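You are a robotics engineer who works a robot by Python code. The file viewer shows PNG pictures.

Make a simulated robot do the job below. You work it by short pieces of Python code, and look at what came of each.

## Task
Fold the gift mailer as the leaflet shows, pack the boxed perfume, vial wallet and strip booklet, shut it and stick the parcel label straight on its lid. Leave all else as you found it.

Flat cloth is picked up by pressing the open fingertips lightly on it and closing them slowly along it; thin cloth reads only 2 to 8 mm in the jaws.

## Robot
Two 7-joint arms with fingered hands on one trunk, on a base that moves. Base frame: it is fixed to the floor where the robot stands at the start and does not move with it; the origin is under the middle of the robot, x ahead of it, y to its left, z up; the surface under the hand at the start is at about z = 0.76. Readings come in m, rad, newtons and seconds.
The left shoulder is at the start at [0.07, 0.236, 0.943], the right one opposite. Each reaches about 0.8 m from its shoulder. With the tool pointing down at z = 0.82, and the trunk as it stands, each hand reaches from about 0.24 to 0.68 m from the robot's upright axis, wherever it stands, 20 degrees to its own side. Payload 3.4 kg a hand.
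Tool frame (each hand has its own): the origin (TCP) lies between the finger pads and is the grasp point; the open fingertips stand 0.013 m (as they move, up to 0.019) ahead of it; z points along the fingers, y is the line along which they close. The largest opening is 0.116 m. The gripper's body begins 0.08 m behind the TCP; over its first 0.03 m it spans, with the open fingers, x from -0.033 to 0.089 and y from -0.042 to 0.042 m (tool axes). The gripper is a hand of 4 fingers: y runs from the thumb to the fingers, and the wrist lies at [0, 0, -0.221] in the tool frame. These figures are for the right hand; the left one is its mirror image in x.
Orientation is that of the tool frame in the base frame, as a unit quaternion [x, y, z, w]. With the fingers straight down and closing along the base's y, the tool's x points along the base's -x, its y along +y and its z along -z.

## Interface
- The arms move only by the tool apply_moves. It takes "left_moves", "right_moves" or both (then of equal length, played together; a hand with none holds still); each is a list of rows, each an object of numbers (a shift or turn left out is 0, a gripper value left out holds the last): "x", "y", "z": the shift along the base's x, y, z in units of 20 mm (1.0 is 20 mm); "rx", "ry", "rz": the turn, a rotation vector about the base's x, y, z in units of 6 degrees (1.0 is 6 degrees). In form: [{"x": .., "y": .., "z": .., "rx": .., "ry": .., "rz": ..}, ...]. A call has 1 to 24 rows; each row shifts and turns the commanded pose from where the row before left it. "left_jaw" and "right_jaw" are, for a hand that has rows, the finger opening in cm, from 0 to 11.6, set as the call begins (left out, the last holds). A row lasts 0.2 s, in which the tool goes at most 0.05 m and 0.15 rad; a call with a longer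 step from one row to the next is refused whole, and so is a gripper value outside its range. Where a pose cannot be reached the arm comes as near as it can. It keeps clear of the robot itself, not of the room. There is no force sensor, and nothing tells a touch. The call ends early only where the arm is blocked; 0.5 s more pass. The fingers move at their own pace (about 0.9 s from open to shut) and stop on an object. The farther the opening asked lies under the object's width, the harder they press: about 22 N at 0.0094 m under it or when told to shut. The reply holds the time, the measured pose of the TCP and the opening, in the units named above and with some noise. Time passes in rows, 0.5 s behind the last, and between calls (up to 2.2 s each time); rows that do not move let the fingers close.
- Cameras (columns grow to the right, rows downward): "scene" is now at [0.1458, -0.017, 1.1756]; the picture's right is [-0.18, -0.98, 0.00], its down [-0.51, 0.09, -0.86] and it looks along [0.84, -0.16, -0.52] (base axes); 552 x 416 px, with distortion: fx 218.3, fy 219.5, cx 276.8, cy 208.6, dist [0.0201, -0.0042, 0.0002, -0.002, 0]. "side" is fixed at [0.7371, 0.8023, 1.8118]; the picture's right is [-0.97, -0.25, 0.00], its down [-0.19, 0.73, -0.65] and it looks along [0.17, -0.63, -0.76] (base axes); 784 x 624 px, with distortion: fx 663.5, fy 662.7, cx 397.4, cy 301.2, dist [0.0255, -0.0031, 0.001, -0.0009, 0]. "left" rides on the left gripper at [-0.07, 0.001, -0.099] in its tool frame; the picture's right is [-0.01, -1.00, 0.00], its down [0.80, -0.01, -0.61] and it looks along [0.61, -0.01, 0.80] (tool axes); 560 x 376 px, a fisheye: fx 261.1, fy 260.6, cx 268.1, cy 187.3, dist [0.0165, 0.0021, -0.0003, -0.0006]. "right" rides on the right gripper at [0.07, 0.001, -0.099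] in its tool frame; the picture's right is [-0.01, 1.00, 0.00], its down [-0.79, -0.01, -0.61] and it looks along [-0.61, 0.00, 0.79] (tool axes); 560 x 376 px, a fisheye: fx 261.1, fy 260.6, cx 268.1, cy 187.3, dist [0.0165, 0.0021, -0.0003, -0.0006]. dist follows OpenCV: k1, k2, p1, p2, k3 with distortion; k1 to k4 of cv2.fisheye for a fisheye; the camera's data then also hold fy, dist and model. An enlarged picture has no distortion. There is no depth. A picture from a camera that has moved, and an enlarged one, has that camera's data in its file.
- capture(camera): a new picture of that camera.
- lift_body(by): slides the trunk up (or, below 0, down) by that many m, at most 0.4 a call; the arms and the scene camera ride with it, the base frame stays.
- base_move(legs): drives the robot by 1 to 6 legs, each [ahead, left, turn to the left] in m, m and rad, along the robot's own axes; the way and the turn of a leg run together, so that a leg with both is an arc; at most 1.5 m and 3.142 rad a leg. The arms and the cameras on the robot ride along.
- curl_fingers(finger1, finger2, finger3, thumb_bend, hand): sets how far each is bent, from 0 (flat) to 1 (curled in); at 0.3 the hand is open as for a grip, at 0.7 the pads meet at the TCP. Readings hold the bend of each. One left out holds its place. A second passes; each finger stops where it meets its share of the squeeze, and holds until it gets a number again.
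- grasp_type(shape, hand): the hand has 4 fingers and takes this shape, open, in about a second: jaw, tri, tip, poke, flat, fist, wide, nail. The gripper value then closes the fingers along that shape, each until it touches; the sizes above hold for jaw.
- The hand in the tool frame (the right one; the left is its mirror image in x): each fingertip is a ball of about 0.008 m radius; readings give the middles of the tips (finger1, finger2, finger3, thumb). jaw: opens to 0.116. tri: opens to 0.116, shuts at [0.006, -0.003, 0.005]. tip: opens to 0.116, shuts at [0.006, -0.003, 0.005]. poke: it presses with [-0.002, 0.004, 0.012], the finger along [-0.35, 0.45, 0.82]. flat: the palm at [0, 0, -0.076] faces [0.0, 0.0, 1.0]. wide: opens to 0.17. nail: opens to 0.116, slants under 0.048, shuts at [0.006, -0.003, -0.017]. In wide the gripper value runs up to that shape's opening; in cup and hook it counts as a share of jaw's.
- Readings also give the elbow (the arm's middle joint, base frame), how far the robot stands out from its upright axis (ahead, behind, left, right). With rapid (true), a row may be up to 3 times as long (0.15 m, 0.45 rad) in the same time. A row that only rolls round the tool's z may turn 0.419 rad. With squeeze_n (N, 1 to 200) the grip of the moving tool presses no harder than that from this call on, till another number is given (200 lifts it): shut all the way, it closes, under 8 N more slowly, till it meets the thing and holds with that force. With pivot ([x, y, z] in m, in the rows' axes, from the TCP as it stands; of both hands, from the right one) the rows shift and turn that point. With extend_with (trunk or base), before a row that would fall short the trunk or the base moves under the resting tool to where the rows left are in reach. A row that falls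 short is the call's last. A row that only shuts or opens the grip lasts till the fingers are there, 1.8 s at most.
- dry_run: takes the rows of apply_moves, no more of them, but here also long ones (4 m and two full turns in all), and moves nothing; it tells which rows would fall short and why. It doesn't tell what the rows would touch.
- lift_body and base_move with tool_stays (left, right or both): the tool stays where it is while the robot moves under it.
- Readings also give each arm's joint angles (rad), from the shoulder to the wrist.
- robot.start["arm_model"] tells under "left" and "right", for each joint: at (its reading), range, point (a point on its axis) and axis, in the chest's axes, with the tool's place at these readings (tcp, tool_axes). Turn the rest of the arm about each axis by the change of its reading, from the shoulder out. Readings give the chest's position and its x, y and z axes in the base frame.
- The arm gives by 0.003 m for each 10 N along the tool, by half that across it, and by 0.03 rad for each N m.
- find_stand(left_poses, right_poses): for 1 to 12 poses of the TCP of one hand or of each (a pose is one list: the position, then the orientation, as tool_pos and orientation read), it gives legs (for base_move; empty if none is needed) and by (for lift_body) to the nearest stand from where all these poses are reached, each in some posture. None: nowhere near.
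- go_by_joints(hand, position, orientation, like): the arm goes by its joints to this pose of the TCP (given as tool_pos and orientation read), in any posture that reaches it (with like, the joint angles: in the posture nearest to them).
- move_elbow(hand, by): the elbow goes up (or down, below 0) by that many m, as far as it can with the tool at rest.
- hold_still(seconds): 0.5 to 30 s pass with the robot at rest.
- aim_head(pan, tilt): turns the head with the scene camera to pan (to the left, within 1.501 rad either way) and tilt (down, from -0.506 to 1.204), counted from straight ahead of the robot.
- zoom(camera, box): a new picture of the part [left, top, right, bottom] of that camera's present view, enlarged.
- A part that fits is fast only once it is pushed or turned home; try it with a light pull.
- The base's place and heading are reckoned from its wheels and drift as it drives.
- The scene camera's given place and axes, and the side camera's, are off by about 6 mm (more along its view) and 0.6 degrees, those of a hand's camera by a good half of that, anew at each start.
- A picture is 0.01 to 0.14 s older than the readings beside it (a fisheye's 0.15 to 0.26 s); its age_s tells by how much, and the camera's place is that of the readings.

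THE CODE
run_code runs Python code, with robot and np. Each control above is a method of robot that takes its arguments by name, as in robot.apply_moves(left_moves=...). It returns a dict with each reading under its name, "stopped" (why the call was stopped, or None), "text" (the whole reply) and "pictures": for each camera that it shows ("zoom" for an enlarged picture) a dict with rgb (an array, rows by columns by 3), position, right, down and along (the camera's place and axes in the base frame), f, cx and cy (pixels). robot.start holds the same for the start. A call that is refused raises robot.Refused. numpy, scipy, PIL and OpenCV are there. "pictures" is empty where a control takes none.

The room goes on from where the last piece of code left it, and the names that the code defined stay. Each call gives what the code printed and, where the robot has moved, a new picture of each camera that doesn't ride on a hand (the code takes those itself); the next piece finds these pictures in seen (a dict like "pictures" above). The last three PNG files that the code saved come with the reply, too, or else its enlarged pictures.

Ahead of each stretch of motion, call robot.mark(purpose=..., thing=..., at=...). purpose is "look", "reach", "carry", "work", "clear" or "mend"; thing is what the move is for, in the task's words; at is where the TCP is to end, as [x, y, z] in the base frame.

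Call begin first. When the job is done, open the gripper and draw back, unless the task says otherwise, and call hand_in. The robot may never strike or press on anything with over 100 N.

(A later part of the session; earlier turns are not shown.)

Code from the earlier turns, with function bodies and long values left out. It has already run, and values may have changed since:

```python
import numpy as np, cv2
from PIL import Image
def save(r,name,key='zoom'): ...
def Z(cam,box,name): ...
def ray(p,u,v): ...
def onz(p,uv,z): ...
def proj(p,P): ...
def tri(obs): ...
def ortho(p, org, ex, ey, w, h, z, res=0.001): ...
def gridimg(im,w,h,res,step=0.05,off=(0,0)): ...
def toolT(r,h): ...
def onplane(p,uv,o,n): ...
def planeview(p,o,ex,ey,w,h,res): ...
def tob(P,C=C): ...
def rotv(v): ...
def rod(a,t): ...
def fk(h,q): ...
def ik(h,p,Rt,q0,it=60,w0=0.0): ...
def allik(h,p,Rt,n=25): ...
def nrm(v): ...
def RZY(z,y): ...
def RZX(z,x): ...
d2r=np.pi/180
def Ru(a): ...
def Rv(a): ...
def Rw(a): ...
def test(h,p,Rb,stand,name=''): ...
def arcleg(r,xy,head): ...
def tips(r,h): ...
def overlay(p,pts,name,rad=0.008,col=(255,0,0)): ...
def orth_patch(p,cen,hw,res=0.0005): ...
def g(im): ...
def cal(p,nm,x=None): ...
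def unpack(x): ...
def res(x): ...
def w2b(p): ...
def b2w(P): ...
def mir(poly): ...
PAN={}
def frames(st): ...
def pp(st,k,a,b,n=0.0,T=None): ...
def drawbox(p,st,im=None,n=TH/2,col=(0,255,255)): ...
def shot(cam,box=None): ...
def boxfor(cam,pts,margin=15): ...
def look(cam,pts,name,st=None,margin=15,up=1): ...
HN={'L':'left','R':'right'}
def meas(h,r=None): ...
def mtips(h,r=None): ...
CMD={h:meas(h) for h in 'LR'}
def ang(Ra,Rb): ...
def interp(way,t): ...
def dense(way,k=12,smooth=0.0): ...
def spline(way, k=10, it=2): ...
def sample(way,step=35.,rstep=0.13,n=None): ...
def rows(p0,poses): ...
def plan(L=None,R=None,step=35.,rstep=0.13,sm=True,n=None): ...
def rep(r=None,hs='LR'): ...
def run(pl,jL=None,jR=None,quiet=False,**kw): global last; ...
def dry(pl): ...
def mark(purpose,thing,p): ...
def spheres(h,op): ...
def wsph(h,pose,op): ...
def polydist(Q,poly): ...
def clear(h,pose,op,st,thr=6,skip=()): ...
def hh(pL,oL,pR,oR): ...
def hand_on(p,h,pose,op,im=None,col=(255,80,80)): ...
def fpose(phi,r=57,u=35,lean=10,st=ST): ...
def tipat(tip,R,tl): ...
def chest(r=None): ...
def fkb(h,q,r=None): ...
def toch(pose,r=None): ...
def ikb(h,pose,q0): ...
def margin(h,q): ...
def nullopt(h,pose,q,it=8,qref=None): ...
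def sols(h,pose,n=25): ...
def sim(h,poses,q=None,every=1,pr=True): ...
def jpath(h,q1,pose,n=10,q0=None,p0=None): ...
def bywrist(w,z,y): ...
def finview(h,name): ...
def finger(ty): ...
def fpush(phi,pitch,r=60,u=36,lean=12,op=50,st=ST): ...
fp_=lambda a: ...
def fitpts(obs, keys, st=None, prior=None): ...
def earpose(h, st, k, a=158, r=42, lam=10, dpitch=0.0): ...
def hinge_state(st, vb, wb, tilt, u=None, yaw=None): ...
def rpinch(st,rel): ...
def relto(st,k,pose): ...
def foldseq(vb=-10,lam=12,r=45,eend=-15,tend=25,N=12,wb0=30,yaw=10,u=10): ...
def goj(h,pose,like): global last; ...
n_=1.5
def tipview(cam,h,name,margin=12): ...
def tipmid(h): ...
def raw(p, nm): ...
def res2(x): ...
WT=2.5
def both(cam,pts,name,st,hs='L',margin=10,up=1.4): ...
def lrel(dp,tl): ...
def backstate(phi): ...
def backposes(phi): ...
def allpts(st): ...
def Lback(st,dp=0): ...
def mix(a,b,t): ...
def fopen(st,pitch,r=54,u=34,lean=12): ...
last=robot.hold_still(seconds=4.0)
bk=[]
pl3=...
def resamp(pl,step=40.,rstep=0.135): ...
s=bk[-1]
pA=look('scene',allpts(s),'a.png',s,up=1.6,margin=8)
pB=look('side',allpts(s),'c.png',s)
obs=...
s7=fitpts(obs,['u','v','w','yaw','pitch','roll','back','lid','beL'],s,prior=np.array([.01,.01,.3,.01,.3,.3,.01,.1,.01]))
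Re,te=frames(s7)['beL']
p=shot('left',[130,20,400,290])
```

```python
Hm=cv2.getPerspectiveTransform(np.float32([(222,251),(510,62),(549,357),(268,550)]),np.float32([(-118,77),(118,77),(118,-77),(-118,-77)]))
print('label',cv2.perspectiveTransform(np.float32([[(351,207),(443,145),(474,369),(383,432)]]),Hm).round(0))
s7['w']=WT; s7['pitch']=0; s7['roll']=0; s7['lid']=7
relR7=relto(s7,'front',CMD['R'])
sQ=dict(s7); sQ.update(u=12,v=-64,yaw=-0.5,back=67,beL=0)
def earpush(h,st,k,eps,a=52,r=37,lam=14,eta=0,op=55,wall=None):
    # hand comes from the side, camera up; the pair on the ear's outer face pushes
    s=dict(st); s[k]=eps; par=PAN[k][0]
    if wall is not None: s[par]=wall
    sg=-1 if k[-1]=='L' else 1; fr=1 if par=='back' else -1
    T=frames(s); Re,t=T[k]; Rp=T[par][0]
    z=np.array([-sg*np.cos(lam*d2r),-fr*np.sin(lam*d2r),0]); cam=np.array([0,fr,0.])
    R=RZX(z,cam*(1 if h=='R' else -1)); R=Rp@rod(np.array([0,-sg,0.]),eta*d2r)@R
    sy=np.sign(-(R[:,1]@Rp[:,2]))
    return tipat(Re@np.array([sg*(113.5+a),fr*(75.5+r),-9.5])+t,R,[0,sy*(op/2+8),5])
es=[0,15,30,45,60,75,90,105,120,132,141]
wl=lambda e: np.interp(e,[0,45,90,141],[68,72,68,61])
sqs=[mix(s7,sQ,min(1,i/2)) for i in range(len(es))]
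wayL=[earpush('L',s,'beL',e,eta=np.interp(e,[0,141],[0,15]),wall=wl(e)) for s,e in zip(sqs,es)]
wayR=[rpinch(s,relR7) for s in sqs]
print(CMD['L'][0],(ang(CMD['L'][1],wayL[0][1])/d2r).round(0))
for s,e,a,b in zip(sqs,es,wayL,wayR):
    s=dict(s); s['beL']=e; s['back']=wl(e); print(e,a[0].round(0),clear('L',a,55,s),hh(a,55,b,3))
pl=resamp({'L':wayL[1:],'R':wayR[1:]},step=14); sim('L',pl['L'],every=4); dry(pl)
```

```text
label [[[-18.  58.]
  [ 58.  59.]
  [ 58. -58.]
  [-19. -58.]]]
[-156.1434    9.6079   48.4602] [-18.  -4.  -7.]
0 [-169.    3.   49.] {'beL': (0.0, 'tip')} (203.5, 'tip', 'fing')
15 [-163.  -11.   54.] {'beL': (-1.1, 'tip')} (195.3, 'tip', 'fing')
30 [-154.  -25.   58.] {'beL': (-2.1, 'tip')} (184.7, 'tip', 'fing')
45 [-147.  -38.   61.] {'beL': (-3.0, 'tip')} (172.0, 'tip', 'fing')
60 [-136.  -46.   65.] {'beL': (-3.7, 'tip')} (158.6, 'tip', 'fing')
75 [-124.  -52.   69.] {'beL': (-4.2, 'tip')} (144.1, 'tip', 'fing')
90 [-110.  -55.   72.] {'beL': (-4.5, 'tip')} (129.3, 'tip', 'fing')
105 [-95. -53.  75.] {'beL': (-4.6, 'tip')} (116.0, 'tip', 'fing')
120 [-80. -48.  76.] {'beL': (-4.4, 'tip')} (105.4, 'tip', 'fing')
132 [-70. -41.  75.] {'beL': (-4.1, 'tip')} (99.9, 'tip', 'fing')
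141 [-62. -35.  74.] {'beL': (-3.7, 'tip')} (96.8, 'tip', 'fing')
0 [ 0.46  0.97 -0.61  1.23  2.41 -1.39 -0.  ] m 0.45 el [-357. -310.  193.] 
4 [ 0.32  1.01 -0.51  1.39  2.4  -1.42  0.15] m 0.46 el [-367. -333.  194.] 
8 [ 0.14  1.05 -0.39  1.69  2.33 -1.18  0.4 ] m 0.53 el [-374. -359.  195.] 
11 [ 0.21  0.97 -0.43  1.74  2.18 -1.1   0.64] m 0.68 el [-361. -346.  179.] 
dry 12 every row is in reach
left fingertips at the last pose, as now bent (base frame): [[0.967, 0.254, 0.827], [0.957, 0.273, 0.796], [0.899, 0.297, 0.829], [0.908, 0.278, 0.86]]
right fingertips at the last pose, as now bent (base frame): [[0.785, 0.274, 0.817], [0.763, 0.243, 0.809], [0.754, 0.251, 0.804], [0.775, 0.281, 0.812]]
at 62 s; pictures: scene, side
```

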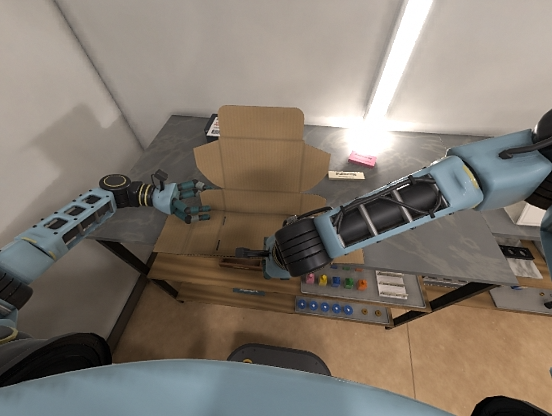

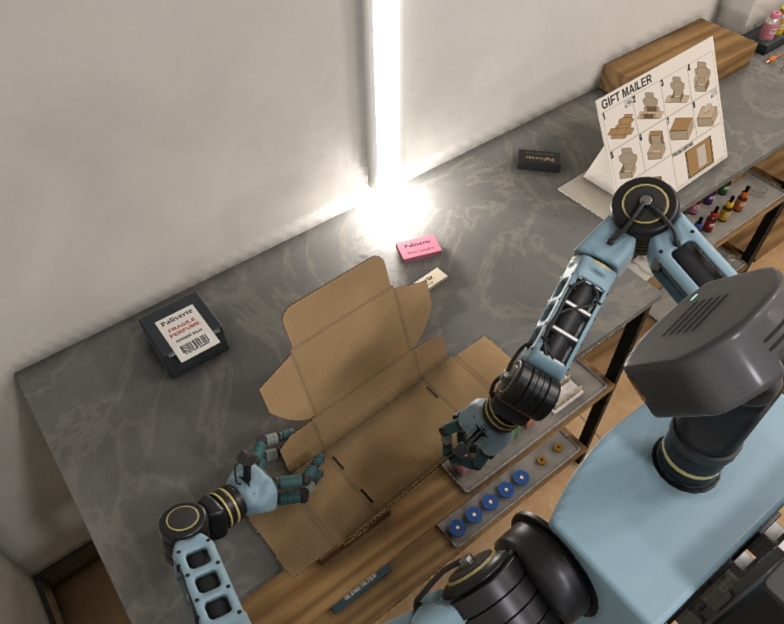

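```python
wayL[-1]=earpush('L',sQ,'beL',135,eta=15,wall=61); wayL.pop(-2); wayR.pop(-2)
pl=resamp({'L':wayL[1:],'R':wayR[1:]},step=13)
mark('work','gift mailer: left back ear',pl['L'][-1][0]); run(pl)
s=dict(sQ); s['beL']=135; s['back']=62
def trio(s,hand='LR',pts=None):
    global pA,pB
    pA=look('scene',pts or allpts(s),'a.png',s,up=1.6,margin=8)
    pB=look('side',pts or allpts(s),'c.png',s)
    Image.fromarray(np.vstack([shot(HN[h])['rgb'] for h in hand])).save('b.png')
trio(s); print(last['right_fingertips'])
```

```text
L pos [-67.6 -38.8  77.9] err [-0.8 -0.3  2.2] rot [-0.1 -0.1 -0.2] w 0.0537 q [ 0.38  1.14 -0.71  1.75  2.41 -0.98  0.5 ] el [-385. -336.  225.]
R pos [  55.3 -157.3   57.9] err [-0.7 -1.5  0.1] rot [-0.2 -0.1 -0. ] w 0.0 q [ 1.82  0.23 -2.    2.26  1.1  -1.09  2.09] el [ 370. -144.  391.]
[[0.0189, 0.0082, 0.0041], [-0.0188, 0.0051, 0.0027], [-0.0192, -0.0078, 0.0044], [0.0189, -0.0048, 0.0041]]
at 65 s; pictures: scene, side, a.png, c.png, b.png
```

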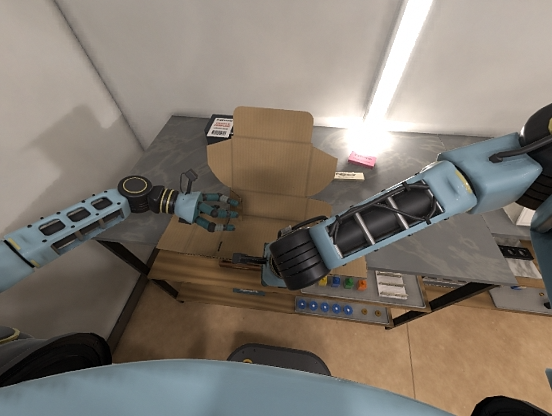

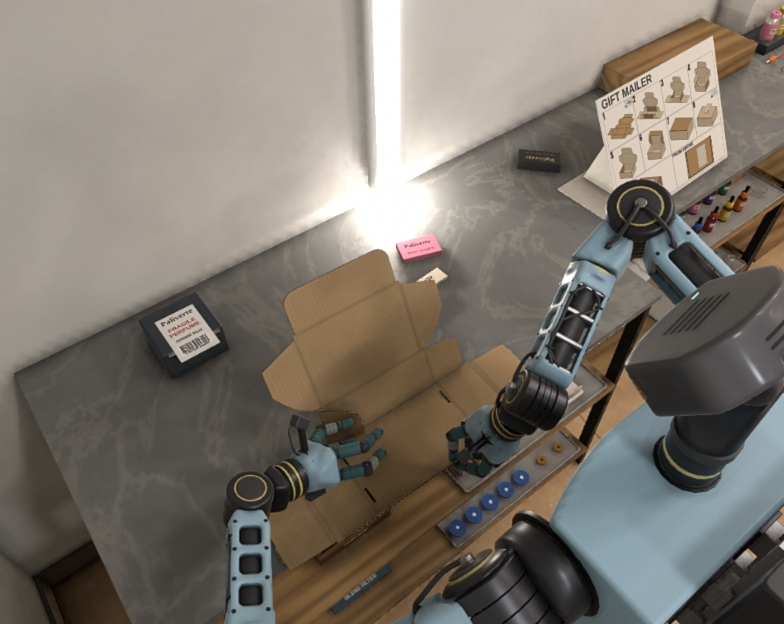

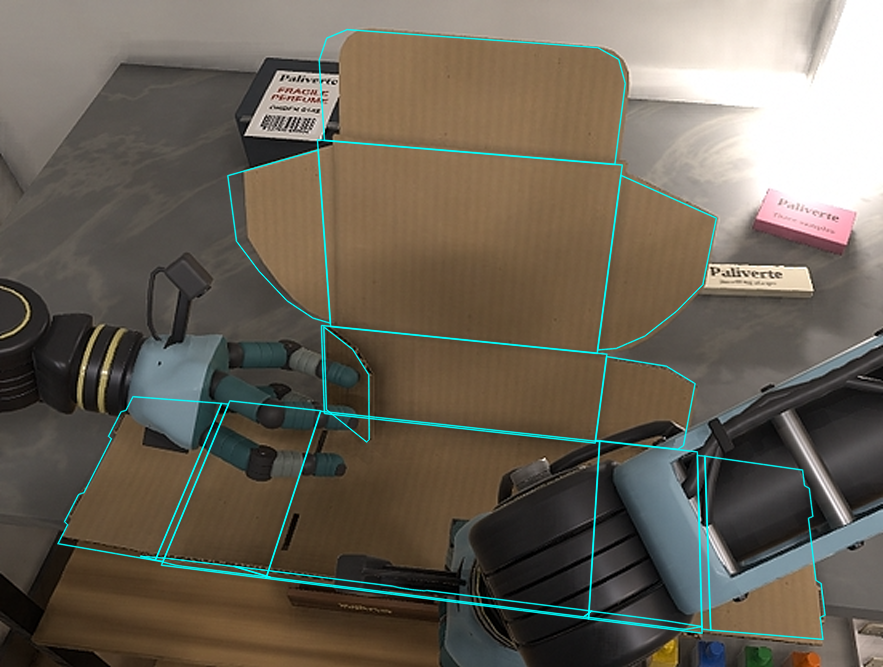

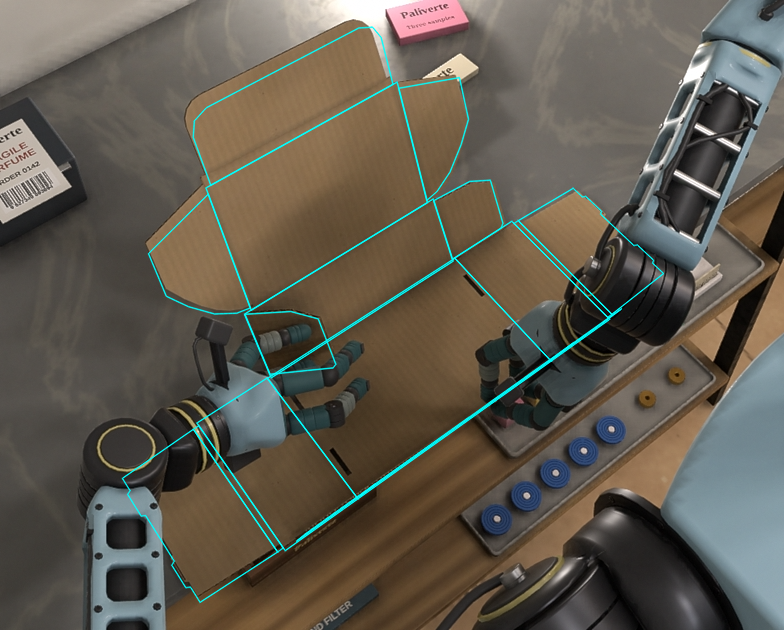

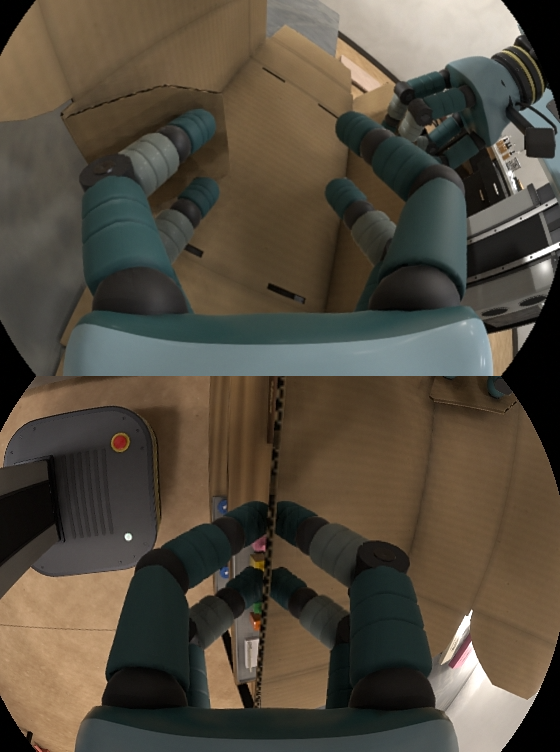

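```python
cl=shot('left')
obs=[(pA,(336,136),'lid',-106,300,n_),(pA,(624,163),'lid',106,300,n_),(pA,(244,172),'wL',-175,269,n_),(pA,(718,219),'wR',175,269,n_),(pA,(290,532),'base',-110.5,-38.5,n_),(pA,(61,537),'inL',-279,-69,n_),(pA,(372,372),'beL',-184,137,0),(pA,(695,384),'beR',184,137,n_),
(pB,(201,177),'lid',-106,300,n_),(pB,(146,245),'wL',-175,269,n_),(pB,(461,75),'wR',175,269,n_),(pB,(341,461),'base',-110.5,-38.5,n_),(pB,(474,285),'base',110.5,40.5,n_),(pB,(195,596),'inL',-279,-69,n_),(pB,(578,193),'inR',279,69.5,n_),
(cl,(224,94),'beL',-184,137,0),(cl,(230,174),'beL',-184,80,-1.5),(cl,(63,113),'beL',-113.5,152,0),(cl,(286,293),'base',-110.5,-38.5,n_)]
s8=fitpts(obs,['u','v','w','yaw','pitch','roll','back','lid','beL'],s,prior=np.array([.01,.01,.3,.01,.3,.3,.01,.1,.01]))
Image.fromarray(drawbox(cl,s8)).save('a.png')
```

```text
{'u': 13.0, 'v': -63.9, 'w': 0.7, 'yaw': -1.8, 'pitch': -0.4, 'roll': -0.1, 'back': 61.3, 'lid': 2.7, 'beL': 134.5} res [-2.9  0.3  2.6  1.2 -0.7 -0.7  1.1  0.1  0.3 -0.7  0.6 -0.6 -1.4  1.2  2.5  3.6  0.5  1.6 -0.7 -1.2 -3.7  0.5 -2.4  0.6 -0.5  0.3  0.3  0.5  0.1 -1.7 -1.4
 -2.   1.8 -1.3  0.6  0.5  0.3 -0.7]
at 65 s; pictures: a.png
```

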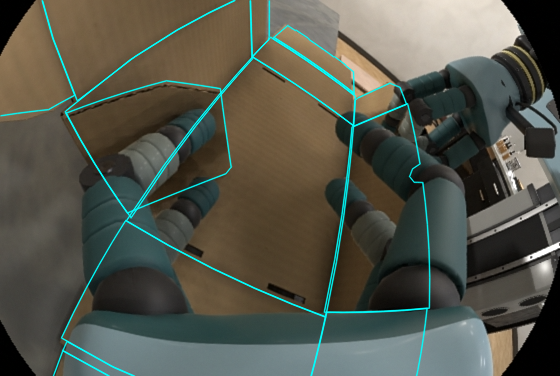

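```python
def spheres(h,op):
    s=1 if h=='R' else -1; out=[]; lab=[]
    ops=op if hasattr(op,'__len__') else (op,op)
    for x in (19,-19):
        for sy,o in zip((1,-1),ops):
            f=finger(o/2+7)
            for (a,b,r0,r1,n) in ((f[0],f[1],10.5,10.5,4),(f[1],f[3],9.5,8,6)):
                for t in np.linspace(0,1,n): q=a+(b-a)*t; out.append([x,sy*q[0],q[1],r0+(r1-r0)*t]); lab.append('tip' if (n==6 and t>0.7) else 'fing')
            d=nrm(f[3]-f[1]); c,s_=np.cos(35*d2r),np.sin(35*d2r); q=f[3]+7*np.array([c*d[0]+s_*d[1],-s_*d[0]+c*d[1]])
            out.append([x,sy*q[0],q[1],3]); lab.append('nail')
    for x in (-19,0,19):
        for y in (-28,-9,9,28):
            for z in (-91,-105): out.append([x,y,z,14]); lab.append('palm')
    for z in (-125,-150,-175): out.append([0,0,z,37]); lab.append('wrist')
    out.append([0,0,-221,55]); lab.append('wrist')
    for y in (-8,8):
        for z in (-108,-124): out.append([-38*s,y,z,13]); lab.append('box')
    out+=[[78*s,0,-108,19],[55*s,0,-118,10]]; lab+=['cam','cam']
    return np.array(out,float),np.array(lab)
def touch(h,pose,op,st,k,gap=0.0,side=-1,near=45):
    # shift the hand along the panel's normal until the fingers on that side just touch
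    R,t=frames(st)[k]; p=pose[0].copy(); 
    c,r,lab=wsph(h,(p,pose[1]),op); q=(c-t)@R
    m=np.isin(lab,['tip','nail','fing'])&(side*q[:,2]>-3)&(side*q[:,2]<near)
    for _ in range(4):
        c,r,lab=wsph(h,(p,pose[1]),op); d=(polydist((c[m]-t)@R,PAN[k][3])-r[m]).min()
        p=p+R[:,2]*side*(gap-d)
    return p,pose[1]
def st_(base,**kw): s=dict(base); s.update(kw); return s
ST=st_(s8,w=WT,pitch=0,roll=0,back=66,lid=5,beL=71,front=71,yaw=-1.0)
def earway(h,st,k,es,op=55,lam=14,eta=lambda e:0,wall=None,a=52,r=37):
    out=[]
    for e in es:
        s=st_(st,**{k:e})
        if wall: s[PAN[k][0]]=wall(e)
        ps=earpush(h,s,k,e,a=a,r=r,lam=lam,eta=eta(e),op=op); out.append((s,touch(h,ps,op,s,k)))
    return out
es=[0,15,30,45,60,75,90,105,120,137]
for lam in (20,32):
    ew=earway('L',ST,'feL',es,lam=lam,eta=lambda e:e*0.05,r=38)
    for s,a in ew[::3]: print(s['feL'],a[0].round(0),clear('L',a,55,s),hh(a,55,CMD['R'],3))
    e0=ew[0][1]
    way=[(CMD['L'][0]+[-55,-14,2],CMD['L'][1]),(np.array([-200,-60,75.]),interp([CMD['L'],e0],0.3)[1]),(e0[0]+[-62,15,18],interp([CMD['L'],e0],0.85)[1]),(e0[0]+[-45,-16,10],e0[1]),(e0[0]+[0,-6,0],e0[1])]
    pl=plan(L=way,step=25)
    print([clear('L',ps,55,ST,thr=4) for ps in pl['L']])
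    sim('L',pl['L']+[a for s,a in ew],every=4)
dry({'L':pl['L']+[a for s,a in ew]})
```

```text
0 [-158. -126.   50.] {'feL': (-0.0, 'tip')} (167.3, 'nail', 'tip')
45 [-151.  -91.   62.] {'feL': (0.0, 'tip')} (162.0, 'nail', 'tip')
90 [-119.  -67.   70.] {'feL': (-1.2, 'nail'), 'beL': (-6.1, 'tip')} (135.8, 'nail', 'tip')
137 [-73. -73.  68.] {'feL': (-0.0, 'nail'), 'beL': (-7.9, 'fing')} (91.8, 'nail', 'tip')
[{'beL': (-8.6, 'fing')}, {'beL': (-6.3, 'tip')}, {}, {}, {}, {}, {}, {}, {}, {}, {}, {}]
0 [ 0.32  1.18 -0.65  1.73  2.45 -1.03  0.46] m 0.42 el [-388. -346.  229.] 
4 [ 0.06  1.25 -0.36  1.56  2.53 -1.29  0.07] m 0.33 el [-398. -373.  242.] 
8 [-0.47  1.22  0.14  1.63  2.5  -1.37 -0.5 ] m 0.36 el [-400. -422.  243.] 
12 [-0.45  1.02  0.15  1.8   2.28 -1.3  -0.48] m 0.59 el [-377. -442.  198.] 
16 [-0.1   0.97 -0.05  1.69  2.19 -1.37 -0.36] m 0.63 el [-368. -393.  180.] 
20 [ 0.06  0.89 -0.19  1.73  2.08 -1.34 -0.25] m 0.67 el [-351. -366.  162.] 
21 [ 0.06  0.88 -0.22  1.78  2.05 -1.31 -0.22] m 0.69 el [-348. -368.  159.] 
0 [-158. -126.   51.] {'feL': (-0.0, 'tip')} (164.4, 'nail', 'tip')
45 [-153.  -93.   62.] {'feL': (-0.0, 'tip')} (160.7, 'nail', 'tip')
90 [-122.  -67.   71.] {'feL': (-0.6, 'nail'), 'beL': (-7.2, 'tip')} (136.5, 'nail', 'tip')
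137 [-74. -72.  70.] {'feL': (-0.5, 'nail'), 'beL': (0.6, 'fing')} (90.8, 'nail', 'tip')
[{'beL': (-8.6, 'fing')}, {'beL': (-6.3, 'tip')}, {}, {}, {}, {}, {}, {}, {}, {}, {}, {}]
0 [ 0.32  1.18 -0.65  1.73  2.45 -1.03  0.46] m 0.42 el [-388. -346.  229.] 
4 [ 0.07  1.3  -0.38  1.6   2.51 -1.24  0.09] m 0.35 el [-403. -373.  254.] 
8 [ 0.31  1.7  -0.93  1.8   2.86 -1.04 -0.72] m 0.01 el [-417. -393.  353.] 
12 [ 0.56  1.67 -1.2   1.99  2.76 -0.82 -0.77] m 0.11 el [-417. -396.  342.] 
16 [ 0.63  1.51 -1.1   1.88  2.57 -0.91 -0.54] m 0.29 el [-414. -371.  311.] 
20 [ 0.65  1.36 -1.03  1.91  2.35 -0.89 -0.31] m 0.51 el [-404. -344.  280.] 
21 [ 0.64  1.34 -1.02  1.95  2.3  -0.86 -0.26] m 0.56 el [-402. -341.  276.] 
dry 22 every row is in reach
left fingertips at the last pose, as now bent (base frame): [[0.922, 0.281, 0.85], [0.945, 0.287, 0.82], [0.9, 0.336, 0.797], [0.878, 0.328, 0.826]]
at 65 s; pictures: scene, side
```

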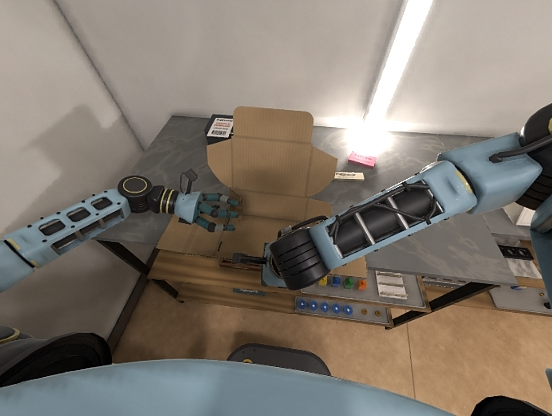

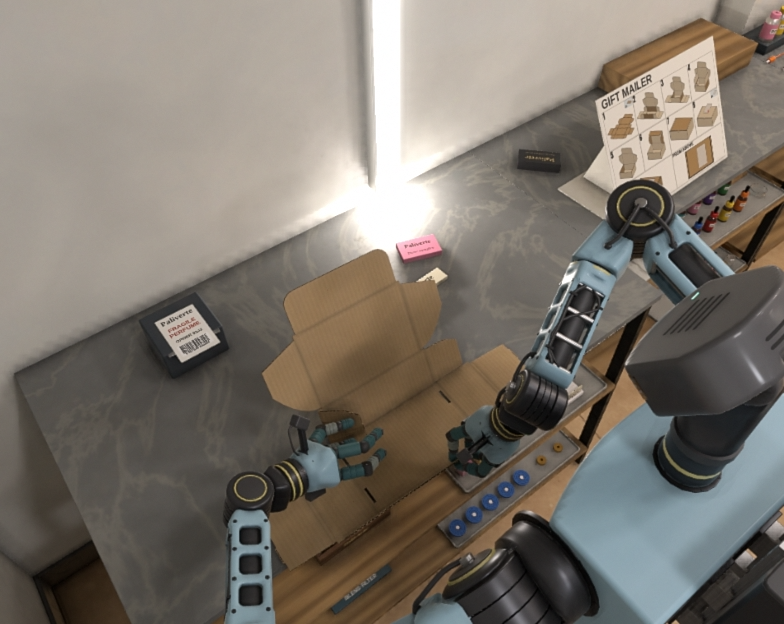

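```python
for op,lam,a_,et in ((22,35,44,0),(22,35,44,-12),(20,45,44,-5),(15,40,46,-15)):
    ew=earway('L',ST,'feL',es,op=op,lam=lam,eta=lambda e:et,r=40,a=a_)
    print(op,lam,a_,et,[(s['feL'],{k:v for k,v in clear('L',a,op,s,thr=8).items()}) for s,a in ew[::3]])
    Re,te=frames(ew[-1][0])['feL']; c,r_,lab=wsph('L',ew[-1][1],op); print(((c[lab=='nail']-te)@Re).round(0).tolist())
```

```text
22 35 44 0 [(0, {'feL': (-0.0, 'tip')}), (45, {'feL': (-0.6, 'tip')}), (90, {'feL': (-0.7, 'nail')}), (137, {'front': (6.3, 'fing'), 'feL': (-0.0, 'tip')})]
[[-179.0, -96.0, -47.0], [-154.0, -96.0, -20.0], [-195.0, -127.0, -32.0], [-170.0, -127.0, -5.0]]
22 35 44 -12 [(0, {'feL': (0.0, 'tip')}), (45, {'feL': (0.0, 'tip')}), (90, {'feL': (-0.7, 'nail')}), (137, {'front': (5.2, 'fing'), 'feL': (-0.0, 'fing')})]
[[-172.0, -96.0, -55.0], [-153.0, -96.0, -23.0], [-191.0, -127.0, -44.0], [-172.0, -127.0, -12.0]]
20 45 44 -5 [(0, {'feL': (0.0, 'tip')}), (45, {'feL': (0.0, 'tip')}), (90, {'feL': (-4.9, 'tip')}), (137, {'front': (7.8, 'fing'), 'feL': (-0.0, 'fing')})]
[[-173.0, -97.0, -53.0], [-151.0, -97.0, -26.0], [-194.0, -124.0, -36.0], [-172.0, -124.0, -9.0]]
15 40 46 -15 [(0, {'feL': (0.0, 'tip')}), (45, {'feL': (-5.2, 'tip')}), (90, {'feL': (-0.2, 'nail')}), (137, {'front': (7.3, 'fing'), 'feL': (-1.4, 'fing')})]
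[[-168.0, -96.0, -53.0], [-154.0, -96.0, -27.0], [-189.0, -126.0, -41.0], [-175.0, -126.0, -15.0]]
at 65 s; pictures: none, as the robot has not moved
```

```python
ew=earway('L',ST,'feL',es,op=22,lam=35,eta=lambda e:e*0.05,r=40,a=45)
e0=ew[0][1]
way=[(CMD['L'][0]+[-55,-14,2],CMD['L'][1]),(np.array([-195,-62,78.]),interp([CMD['L'],e0],0.3)[1]),(e0[0]+[-62,10,18],interp([CMD['L'],e0],0.85)[1]),(e0[0]+[-45,-18,10],e0[1]),(e0[0]+[0,-7,0],e0[1])]
pl=plan(L=way,step=25); print([clear('L',ps,22,ST,thr=4) for ps in pl['L']])
d=dry({'L':pl['L']+[a for s,a in ew]})
if 'every row' in d['text']:
    mark('reach','gift mailer: left front ear',pl['L'][-1][0]); run(pl,jL=2.2); trio(ST)
```

```text
[{'beL': (-8.9, 'fing')}, {'beL': (-6.0, 'tip')}, {'beL': (1.4, 'nail')}, {}, {}, {}, {}, {}, {}, {}, {}, {}]
dry 22 every row is in reach
left fingertips at the last pose, as now bent (base frame): [[0.911, 0.299, 0.844], [0.935, 0.307, 0.815], [0.889, 0.355, 0.793], [0.867, 0.347, 0.82]]
L pos [-151.1 -149.8   48.4] err [-0.1 -0.3  1.1] rot [ 0.1 -0.1  0.1] w 0.0223 q [ 0.44  1.77 -1.15  2.12  2.79 -0.7  -0.82] el [-417. -408.  365.]
at 68 s; pictures: scene, side, a.png, c.png, b.png
```

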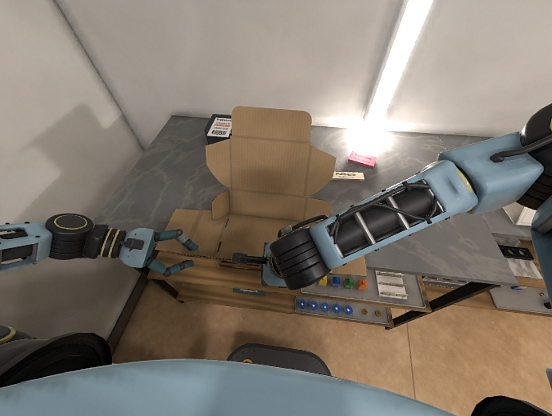

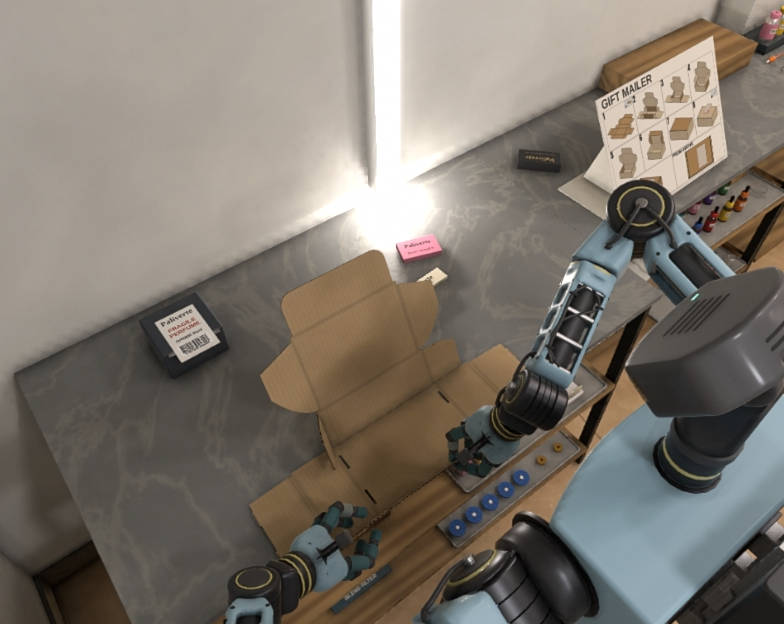

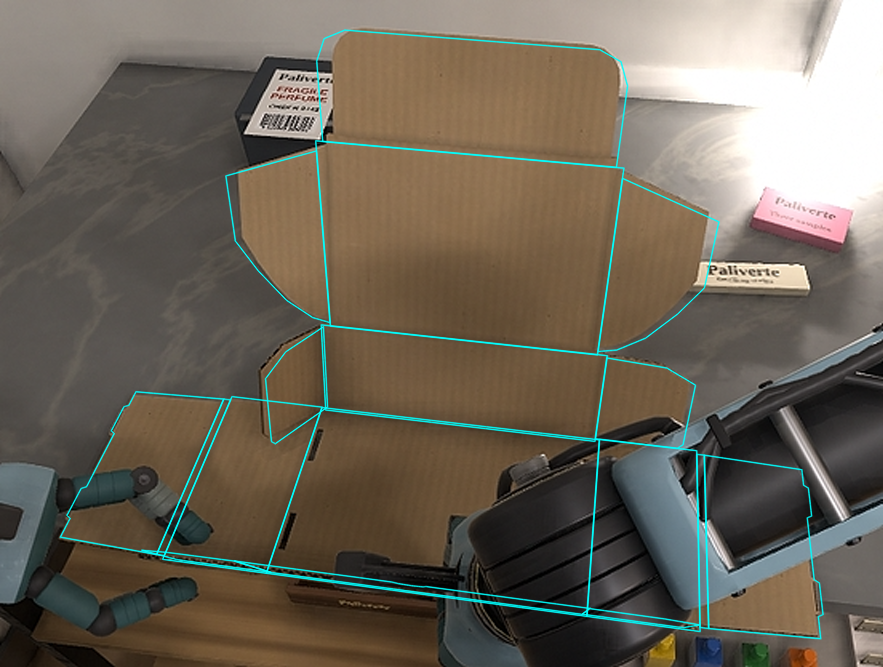

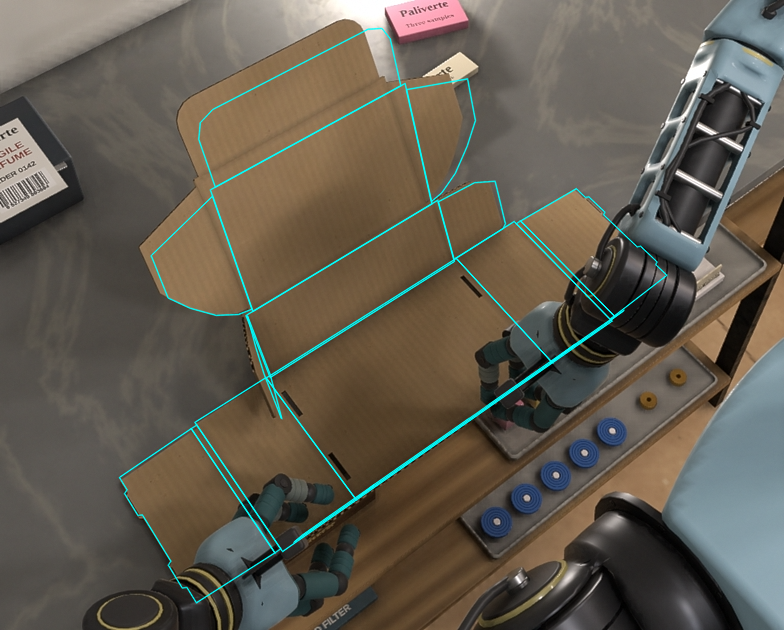

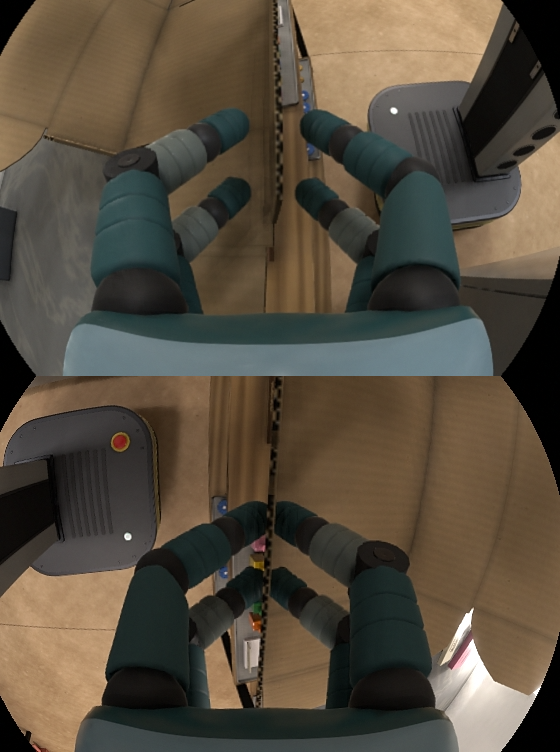

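```python
obs=[(pA,(329,133),'lid',-106,300,n_),(pA,(617,158),'lid',106,300,n_),(pA,(238,169),'wL',-175,269,n_),(pA,(711,214),'wR',175,269,n_),(pA,(288,531),'base',-110.5,-38.5,n_),(pA,(315,445),'base',-110.5,40.5,n_),(pA,(61,535),'inL',-279,-69,n_),(pA,(260,369),'beL',-184,137,0),(pA,(263,432),'beL',-184,81,0),
(pB,(195,178),'lid',-106,300,n_),(pB,(139,247),'wL',-175,269,n_),(pB,(451,73),'wR',175,269,n_),(pB,(339,465),'base',-110.5,-38.5,n_),(pB,(471,287),'base',110.5,40.5,n_),(pB,(292,403),'base',-110.5,40.5,n_),(pB,(120,476),'inL',-279,69.5,n_),(pB,(576,191),'inR',279,69.5,n_),(pB,(273,416),'beL',-184,81,0)]
ST=fitpts(obs,['u','v','yaw','back','lid','beL'],ST,prior=np.array([.01,.01,.01,.01,.1,.01]))
ew=earway('L',ST,'feL',[0,15,30,45,60,75,90,105,120,139],op=22,lam=35,eta=lambda e:e*0.05,r=40,a=45)
pl=resamp({'L':[a for s,a in ew]},step=13)
mark('work','gift mailer: left front ear',pl['L'][-1][0]); run(pl); rep(hs='R')
trio(ew[-1][0])
```

```text
{'u': 11.7, 'v': -65.4, 'yaw': -1.1, 'back': 60.5, 'lid': 1.0, 'beL': 67.9} res [-1.  -0.2  3.   0.5  0.4 -0.7  1.1 -1.2 -0.7 -0.8  0.7 -1.2 -2.6  2.  -0.  -1.8  0.4  1.7 -0.2  0.7 -0.1 -1.7  0.7 -0.2 -0.8  0.8  1.3 -1.2 -1.  -0.7 -1.5
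  2.3  0.4 -1.2  0.   0.9]
L pos [-80.7 -93.9  65.3] err [0.5 0.8 0.7] rot [ 0.1 -0.2 -0.1] w 0.0192 q [ 0.53  1.43 -0.96  2.06  2.27 -0.8  -0.24] el [-408. -361.  295.]
R pos [  56.  -158.8   57.5] err [-0.1 -3.  -0.3] rot [-0.  -0.1  0.1] w 0.0 q [ 1.82  0.23 -2.    2.26  1.09 -1.09  2.09] el [ 366. -143.  394.]
at 71 s; pictures: scene, side, a.png, c.png, b.png
```

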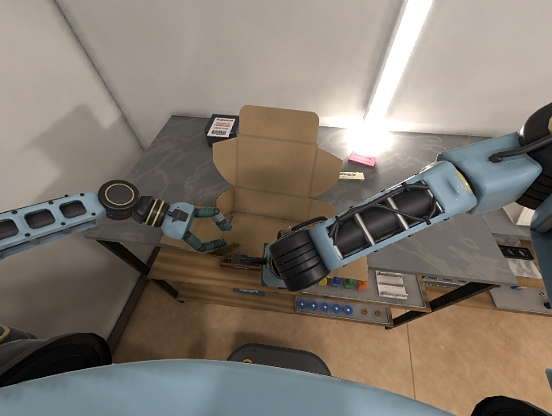

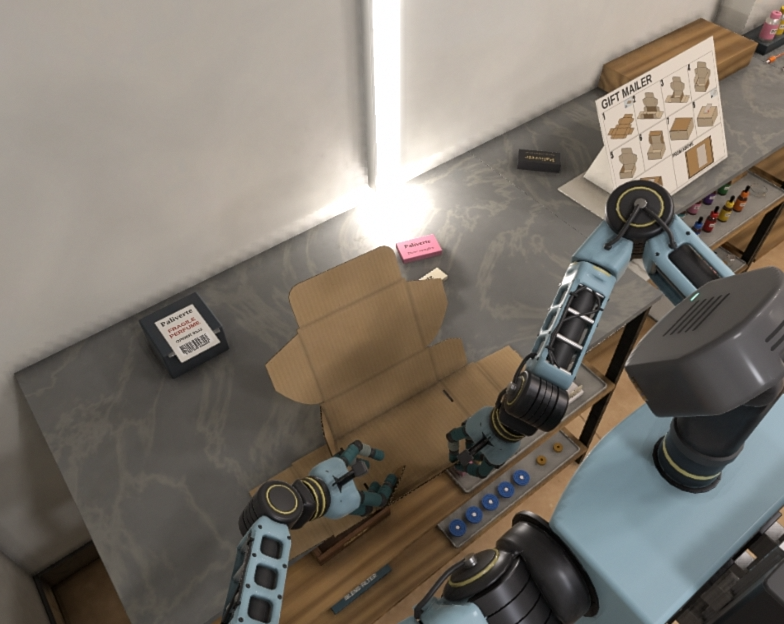

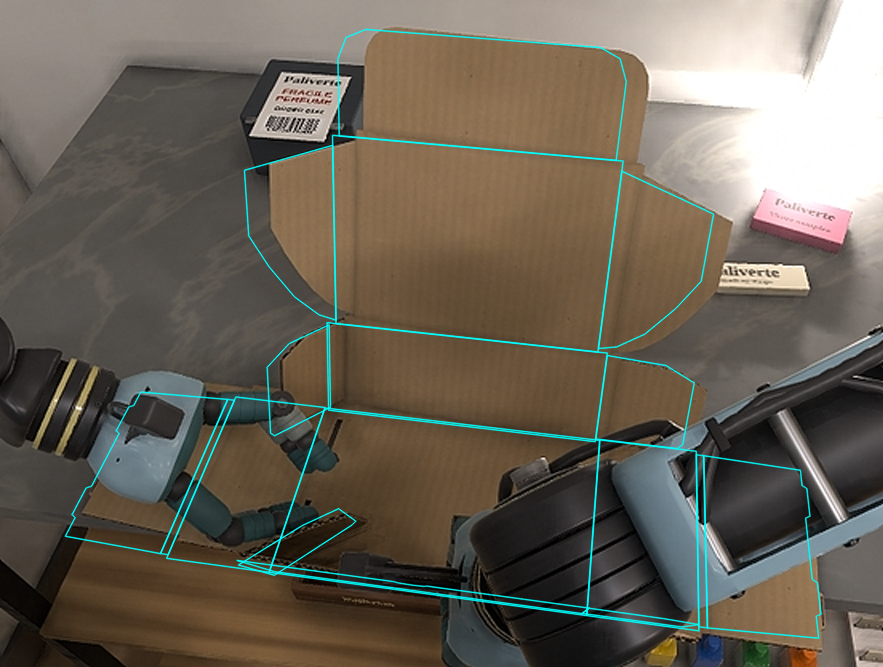

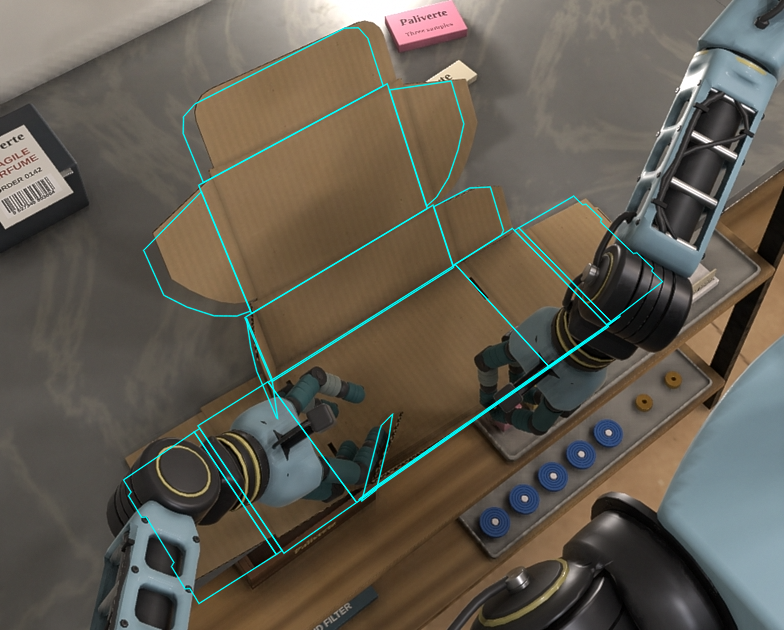

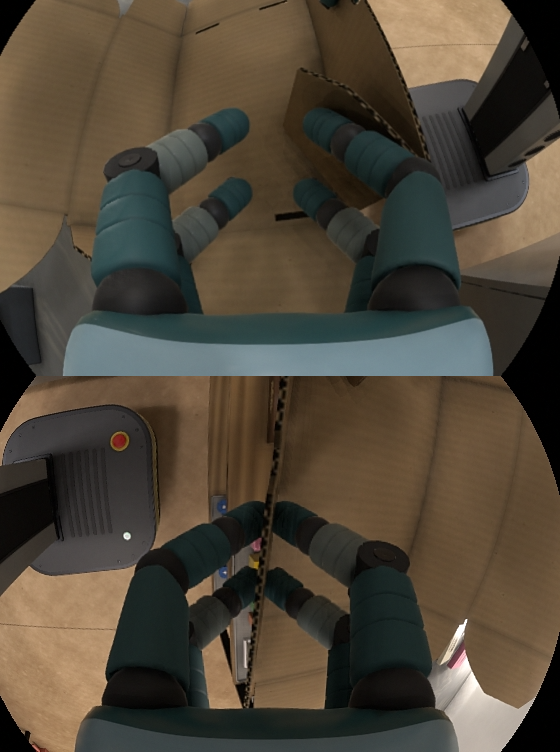

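```python
cl=shot('left')
obs=[(pA,(357,130),'lid',-106,300,n_),(pA,(643,166),'lid',106,300,n_),(pA,(271,163),'wL',-175,269,n_),(pA,(733,223),'wR',175,269,n_),(pA,(334,437),'base',-110.5,40.5,n_),(pA,(84,514),'inL',-279,-69,n_),(pA,(708,389),'beR',184,137,n_),(pA,(368,519),'feL',-184,-135,0),
(pB,(214,173),'lid',-106,300,n_),(pB,(156,239),'wL',-175,269,n_),(pB,(468,80),'wR',175,269,n_),(pB,(479,288),'base',110.5,40.5,n_),(pB,(127,461),'inL',-279,69.5,n_),(pB,(584,199),'inR',279,69.5,n_),(pB,(402,412),'feL',-184,-135,0),
(cl,(301,70),'feL',-184,-135,0),(cl,(284,123),'feL',-184,-81,0),(cl,(428,158),'feL',-113.5,-151,0),(cl,(291,216),'base',-110.5,-38.5,n_)]
s9=fitpts(obs,['u','v','w','yaw','pitch','roll','back','lid','feL','front'],ew[-1][0],prior=np.array([.01,.01,.3,.01,.3,.3,.01,.1,.01,.01]))
Image.fromarray(drawbox(cl,s9)).save('a.png'); Image.fromarray(drawbox(pA,s9)).save('b.png')
Re,te=frames(s9)['front']; print(((mtips('R')-te)@Re).round(1).tolist())
```

```text
{'u': 19.8, 'v': -58.0, 'w': -3.0, 'yaw': -3.6, 'pitch': 0.7, 'roll': 0.4, 'back': 60.9, 'lid': 2.9, 'feL': 147.7, 'front': 69.0} res [-0.7  2.6  2.2  2.1 -2.1  1.5  1.6  1.4  2.3 -2.1  1.1  1.8  0.3  0.9 -8.4 -1.9 -1.6  0.1 -1.  -3.7 -0.8 -0.5 -3.1 -1.3 -2.5 -2.9 -1.8 -1.6  0.3 -0.7  0.8
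 -1.3  4.1 -1.1 -3.6  0.5  5.3 -5.5]
[[22.2, -140.0, 5.6], [59.6, -133.7, 6.4], [60.9, -131.8, -6.1], [23.3, -140.7, -6.0]]
at 71 s; pictures: a.png, b.png
```

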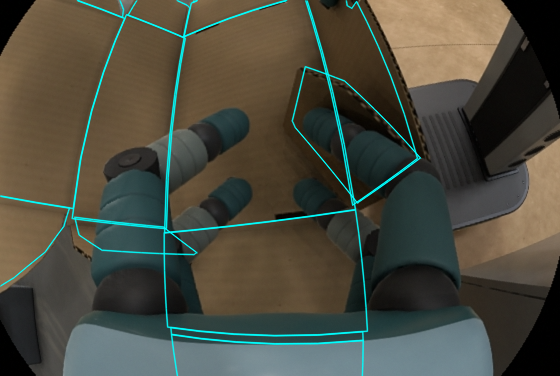

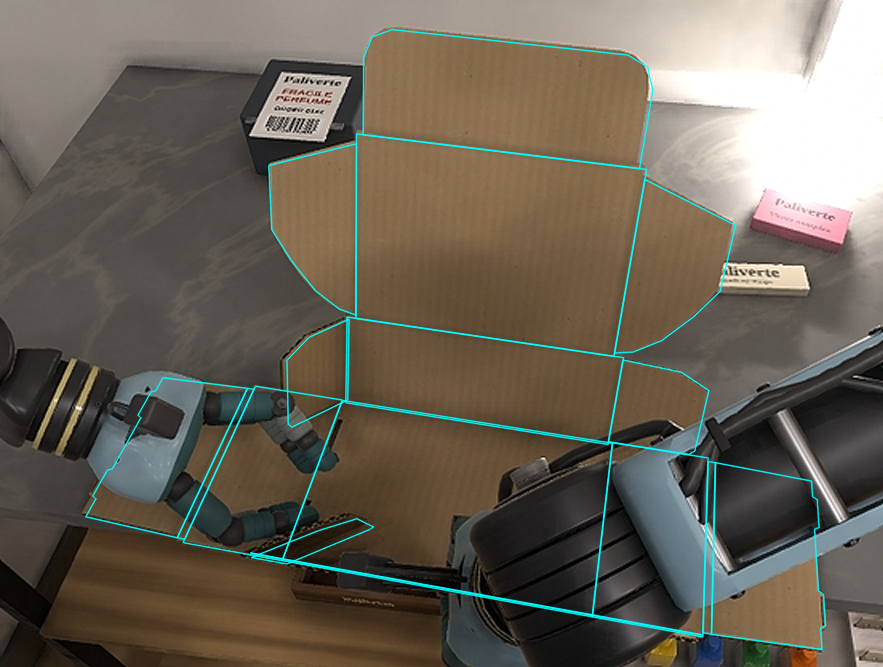

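```python
s9=st_(s9,w=WT-2,pitch=0,roll=0,v=-60,u=18,feL=143)
relR9=relto(s9,'front',CMD['R'])
sH=st_(s9,u=16,v=-71,yaw=0.0,feL=72,beL=68,front=71,back=60.5,lid=1,w=WT)
sHr=st_(sH,w=WT-2,yaw=1.0,front=69)
RLp=Rv(-14)@RZY([0,0,-1],[0,1,0])     # left hand, camera inward
holdL2=tipat([-38,-50,WT+3+9],RLp,[19,0,5]); print(holdL2[0],clear('L',holdL2,66,sH,thr=10))
rel=[touch('L',earpush('L',st_(mix(s9,sH,t),feL=e),'feL',e,a=45,r=40,lam=35,eta=4,op=22),22,st_(mix(s9,sH,t),feL=e),'feL') for t,e in ((0.3,115),(0.7,90),(1,68))]
wayL=rel+[(rel[-1][0]+[-5,8,60],interp([rel[-1],holdL2],0.3)[1]),(holdL2[0]+[-25,0,105],interp([rel[-1],holdL2],0.9)[1]),(holdL2[0]+[0,0,50],RLp),(holdL2[0]+[0,0,-3],RLp)]
plL=plan(L=wayL,step=22); n=len(plL['L'])
plL['R']=[interp([CMD['R'],rpinch(sHr,relR9)],min(1,(i+1)/4)) for i in range(n)]
for a,b in zip(plL['L'],plL['R']): print(a[0].round(0),clear('L',a,66,sH,thr=5),hh(a,66,b,3))
dry(plL)
eb=earway('R',sH,'beR',[0,15,30,45,60,75,90,105,120,135,146],op=40,lam=18,eta=lambda e:e*0.1,wall=lambda e:np.interp(e,[0,45,90,146],[61,66,63,57]),a=50,r=37)
ef=earway('R',st_(sH,beR=70),'feR',[0,15,30,45,60,75,90,105,120,135,144],op=22,lam=35,eta=lambda e:e*0.05,wall=lambda e:np.interp(e,[0,45,90,146],[71,76,72,64]),a=45,r=40)
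for s,a in eb[::2]+ef[::2]: print(round(s['beR']),round(s['feR']),a[0].round(0),clear('R',a,30,s,thr=5),hh(holdL2,66,a,30))
o=sols('R',eb[0][1]); 
```

```text
[-20.774 -50.     23.948] {'base': (-0.4, 'nail'), 'back': (8.3, 'nail'), 'table': (5.1, 'nail')}
[-100.  -87.   66.] {'feL': (-8.0, 'tip'), 'beL': (1.0, 'fing')} (112.6, 'nail', 'tip')
[-120.  -95.   65.] {'feL': (-7.6, 'tip'), 'beL': (2.5, 'tip')} (131.3, 'nail', 'tip')
[-134. -107.   69.] {} (145.2, 'nail', 'tip')
[-138. -106.   89.] {} (146.0, 'tip', 'cam')
[-135. -101.  109.] {} (136.0, 'tip', 'cam')
[-121.  -92.  120.] {} (123.8, 'tip', 'cam')
[-103.  -81.  125.] {} (113.1, 'fing', 'cam')
[-84. -71. 126.] {} (101.4, 'tip', 'fing')
[-66. -62. 125.] {} (85.9, 'tip', 'fing')
[-47. -53. 118.] {} (71.9, 'tip', 'fing')
[-34. -50. 103.] {} (61.7, 'tip', 'fing')
[-26. -50.  84.] {} (55.7, 'fing', 'fing')
[-22. -50.  63.] {} (51.1, 'fing', 'fing')
[-21. -50.  42.] {} (52.4, 'fing', 'fing')
[-21. -50.  21.] {'base': (-3.0, 'nail'), 'table': (2.1, 'nail')} (56.4, 'fing', 'fing')
dry 15 every row is in reach
left fingertips at the last pose, as now bent (base frame): [[0.9, 0.229, 0.777], [0.923, 0.258, 0.769], [0.894, 0.281, 0.769], [0.868, 0.254, 0.776]]
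right fingertips at the last pose, as now bent (base frame): [[0.773, 0.276, 0.816], [0.753, 0.244, 0.81], [0.743, 0.251, 0.804], [0.763, 0.282, 0.812]]
0 0 [184.   8.  46.] {'beR': (-5.0, 'tip')} (142.9, 'cam', 'nail')
30 0 [183. -17.  57.] {'beR': (-4.5, 'tip')} (131.0, 'cam', 'nail')
60 0 [169. -37.  66.] {'beR': (-2.9, 'tip')} (112.8, 'cam', 'nail')
90 0 [147. -48.  74.] {'beR': (-0.9, 'nail')} (88.5, 'cam', 'tip')
120 0 [118. -45.  77.] {'beR': (1.6, 'nail')} (60.1, 'cam', 'tip')
146 0 [ 93. -31.  73.] {'beR': (3.5, 'nail')} (44.1, 'cam', 'tip')
70 0 [ 179. -152.   47.] {'feR': (4.0, 'tip')} (152.2, 'cam', 'tip')
70 30 [ 180. -131.   53.] {'feR': (3.5, 'tip')} (141.2, 'cam', 'tip')
70 60 [ 172. -111.   58.] {'feR': (2.2, 'tip')} (125.1, 'cam', 'tip')
70 90 [153. -99.  65.] {'feR': (-0.3, 'nail')} (102.2, 'cam', 'tip')
70 120 [ 126. -100.   69.] {'feR': (-2.1, 'nail')} (78.3, 'cam', 'tip')
70 144 [ 104. -112.   68.] {'front': (4.9, 'fing'), 'feR': (-2.9, 'tip')} (67.1, 'cam', 'fing')
   [ 0.59  0.53 -0.6   1.19  2.03 -1.45  0.49] m 0.56 el [ 455. -255.  147.]
   [ 0.69  0.63 -0.83  1.19 -0.92  1.35 -2.71] m 0.29 el [ 473. -247.  169.]
   [ 0.52  0.41 -0.39  1.19 -1.31  1.56 -2.61] m 0.40 el [ 430. -261.  129.]
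   [ 1.45  0.66 -2.2   1.19  0.19  1.15  3.03] m -0.03 el [ 480. -184.  293.]
   [ 1.55  0.59 -2.4   1.19 -2.77 -1.18 -0.21] m 0.09 el [ 467. -173.  311.]
   [ 1.63 -0.21  2.6   1.19  1.71  1.81  2.57] m -0.03 el [ 287. -138.  328.]
at 71 s; pictures: scene, side
```

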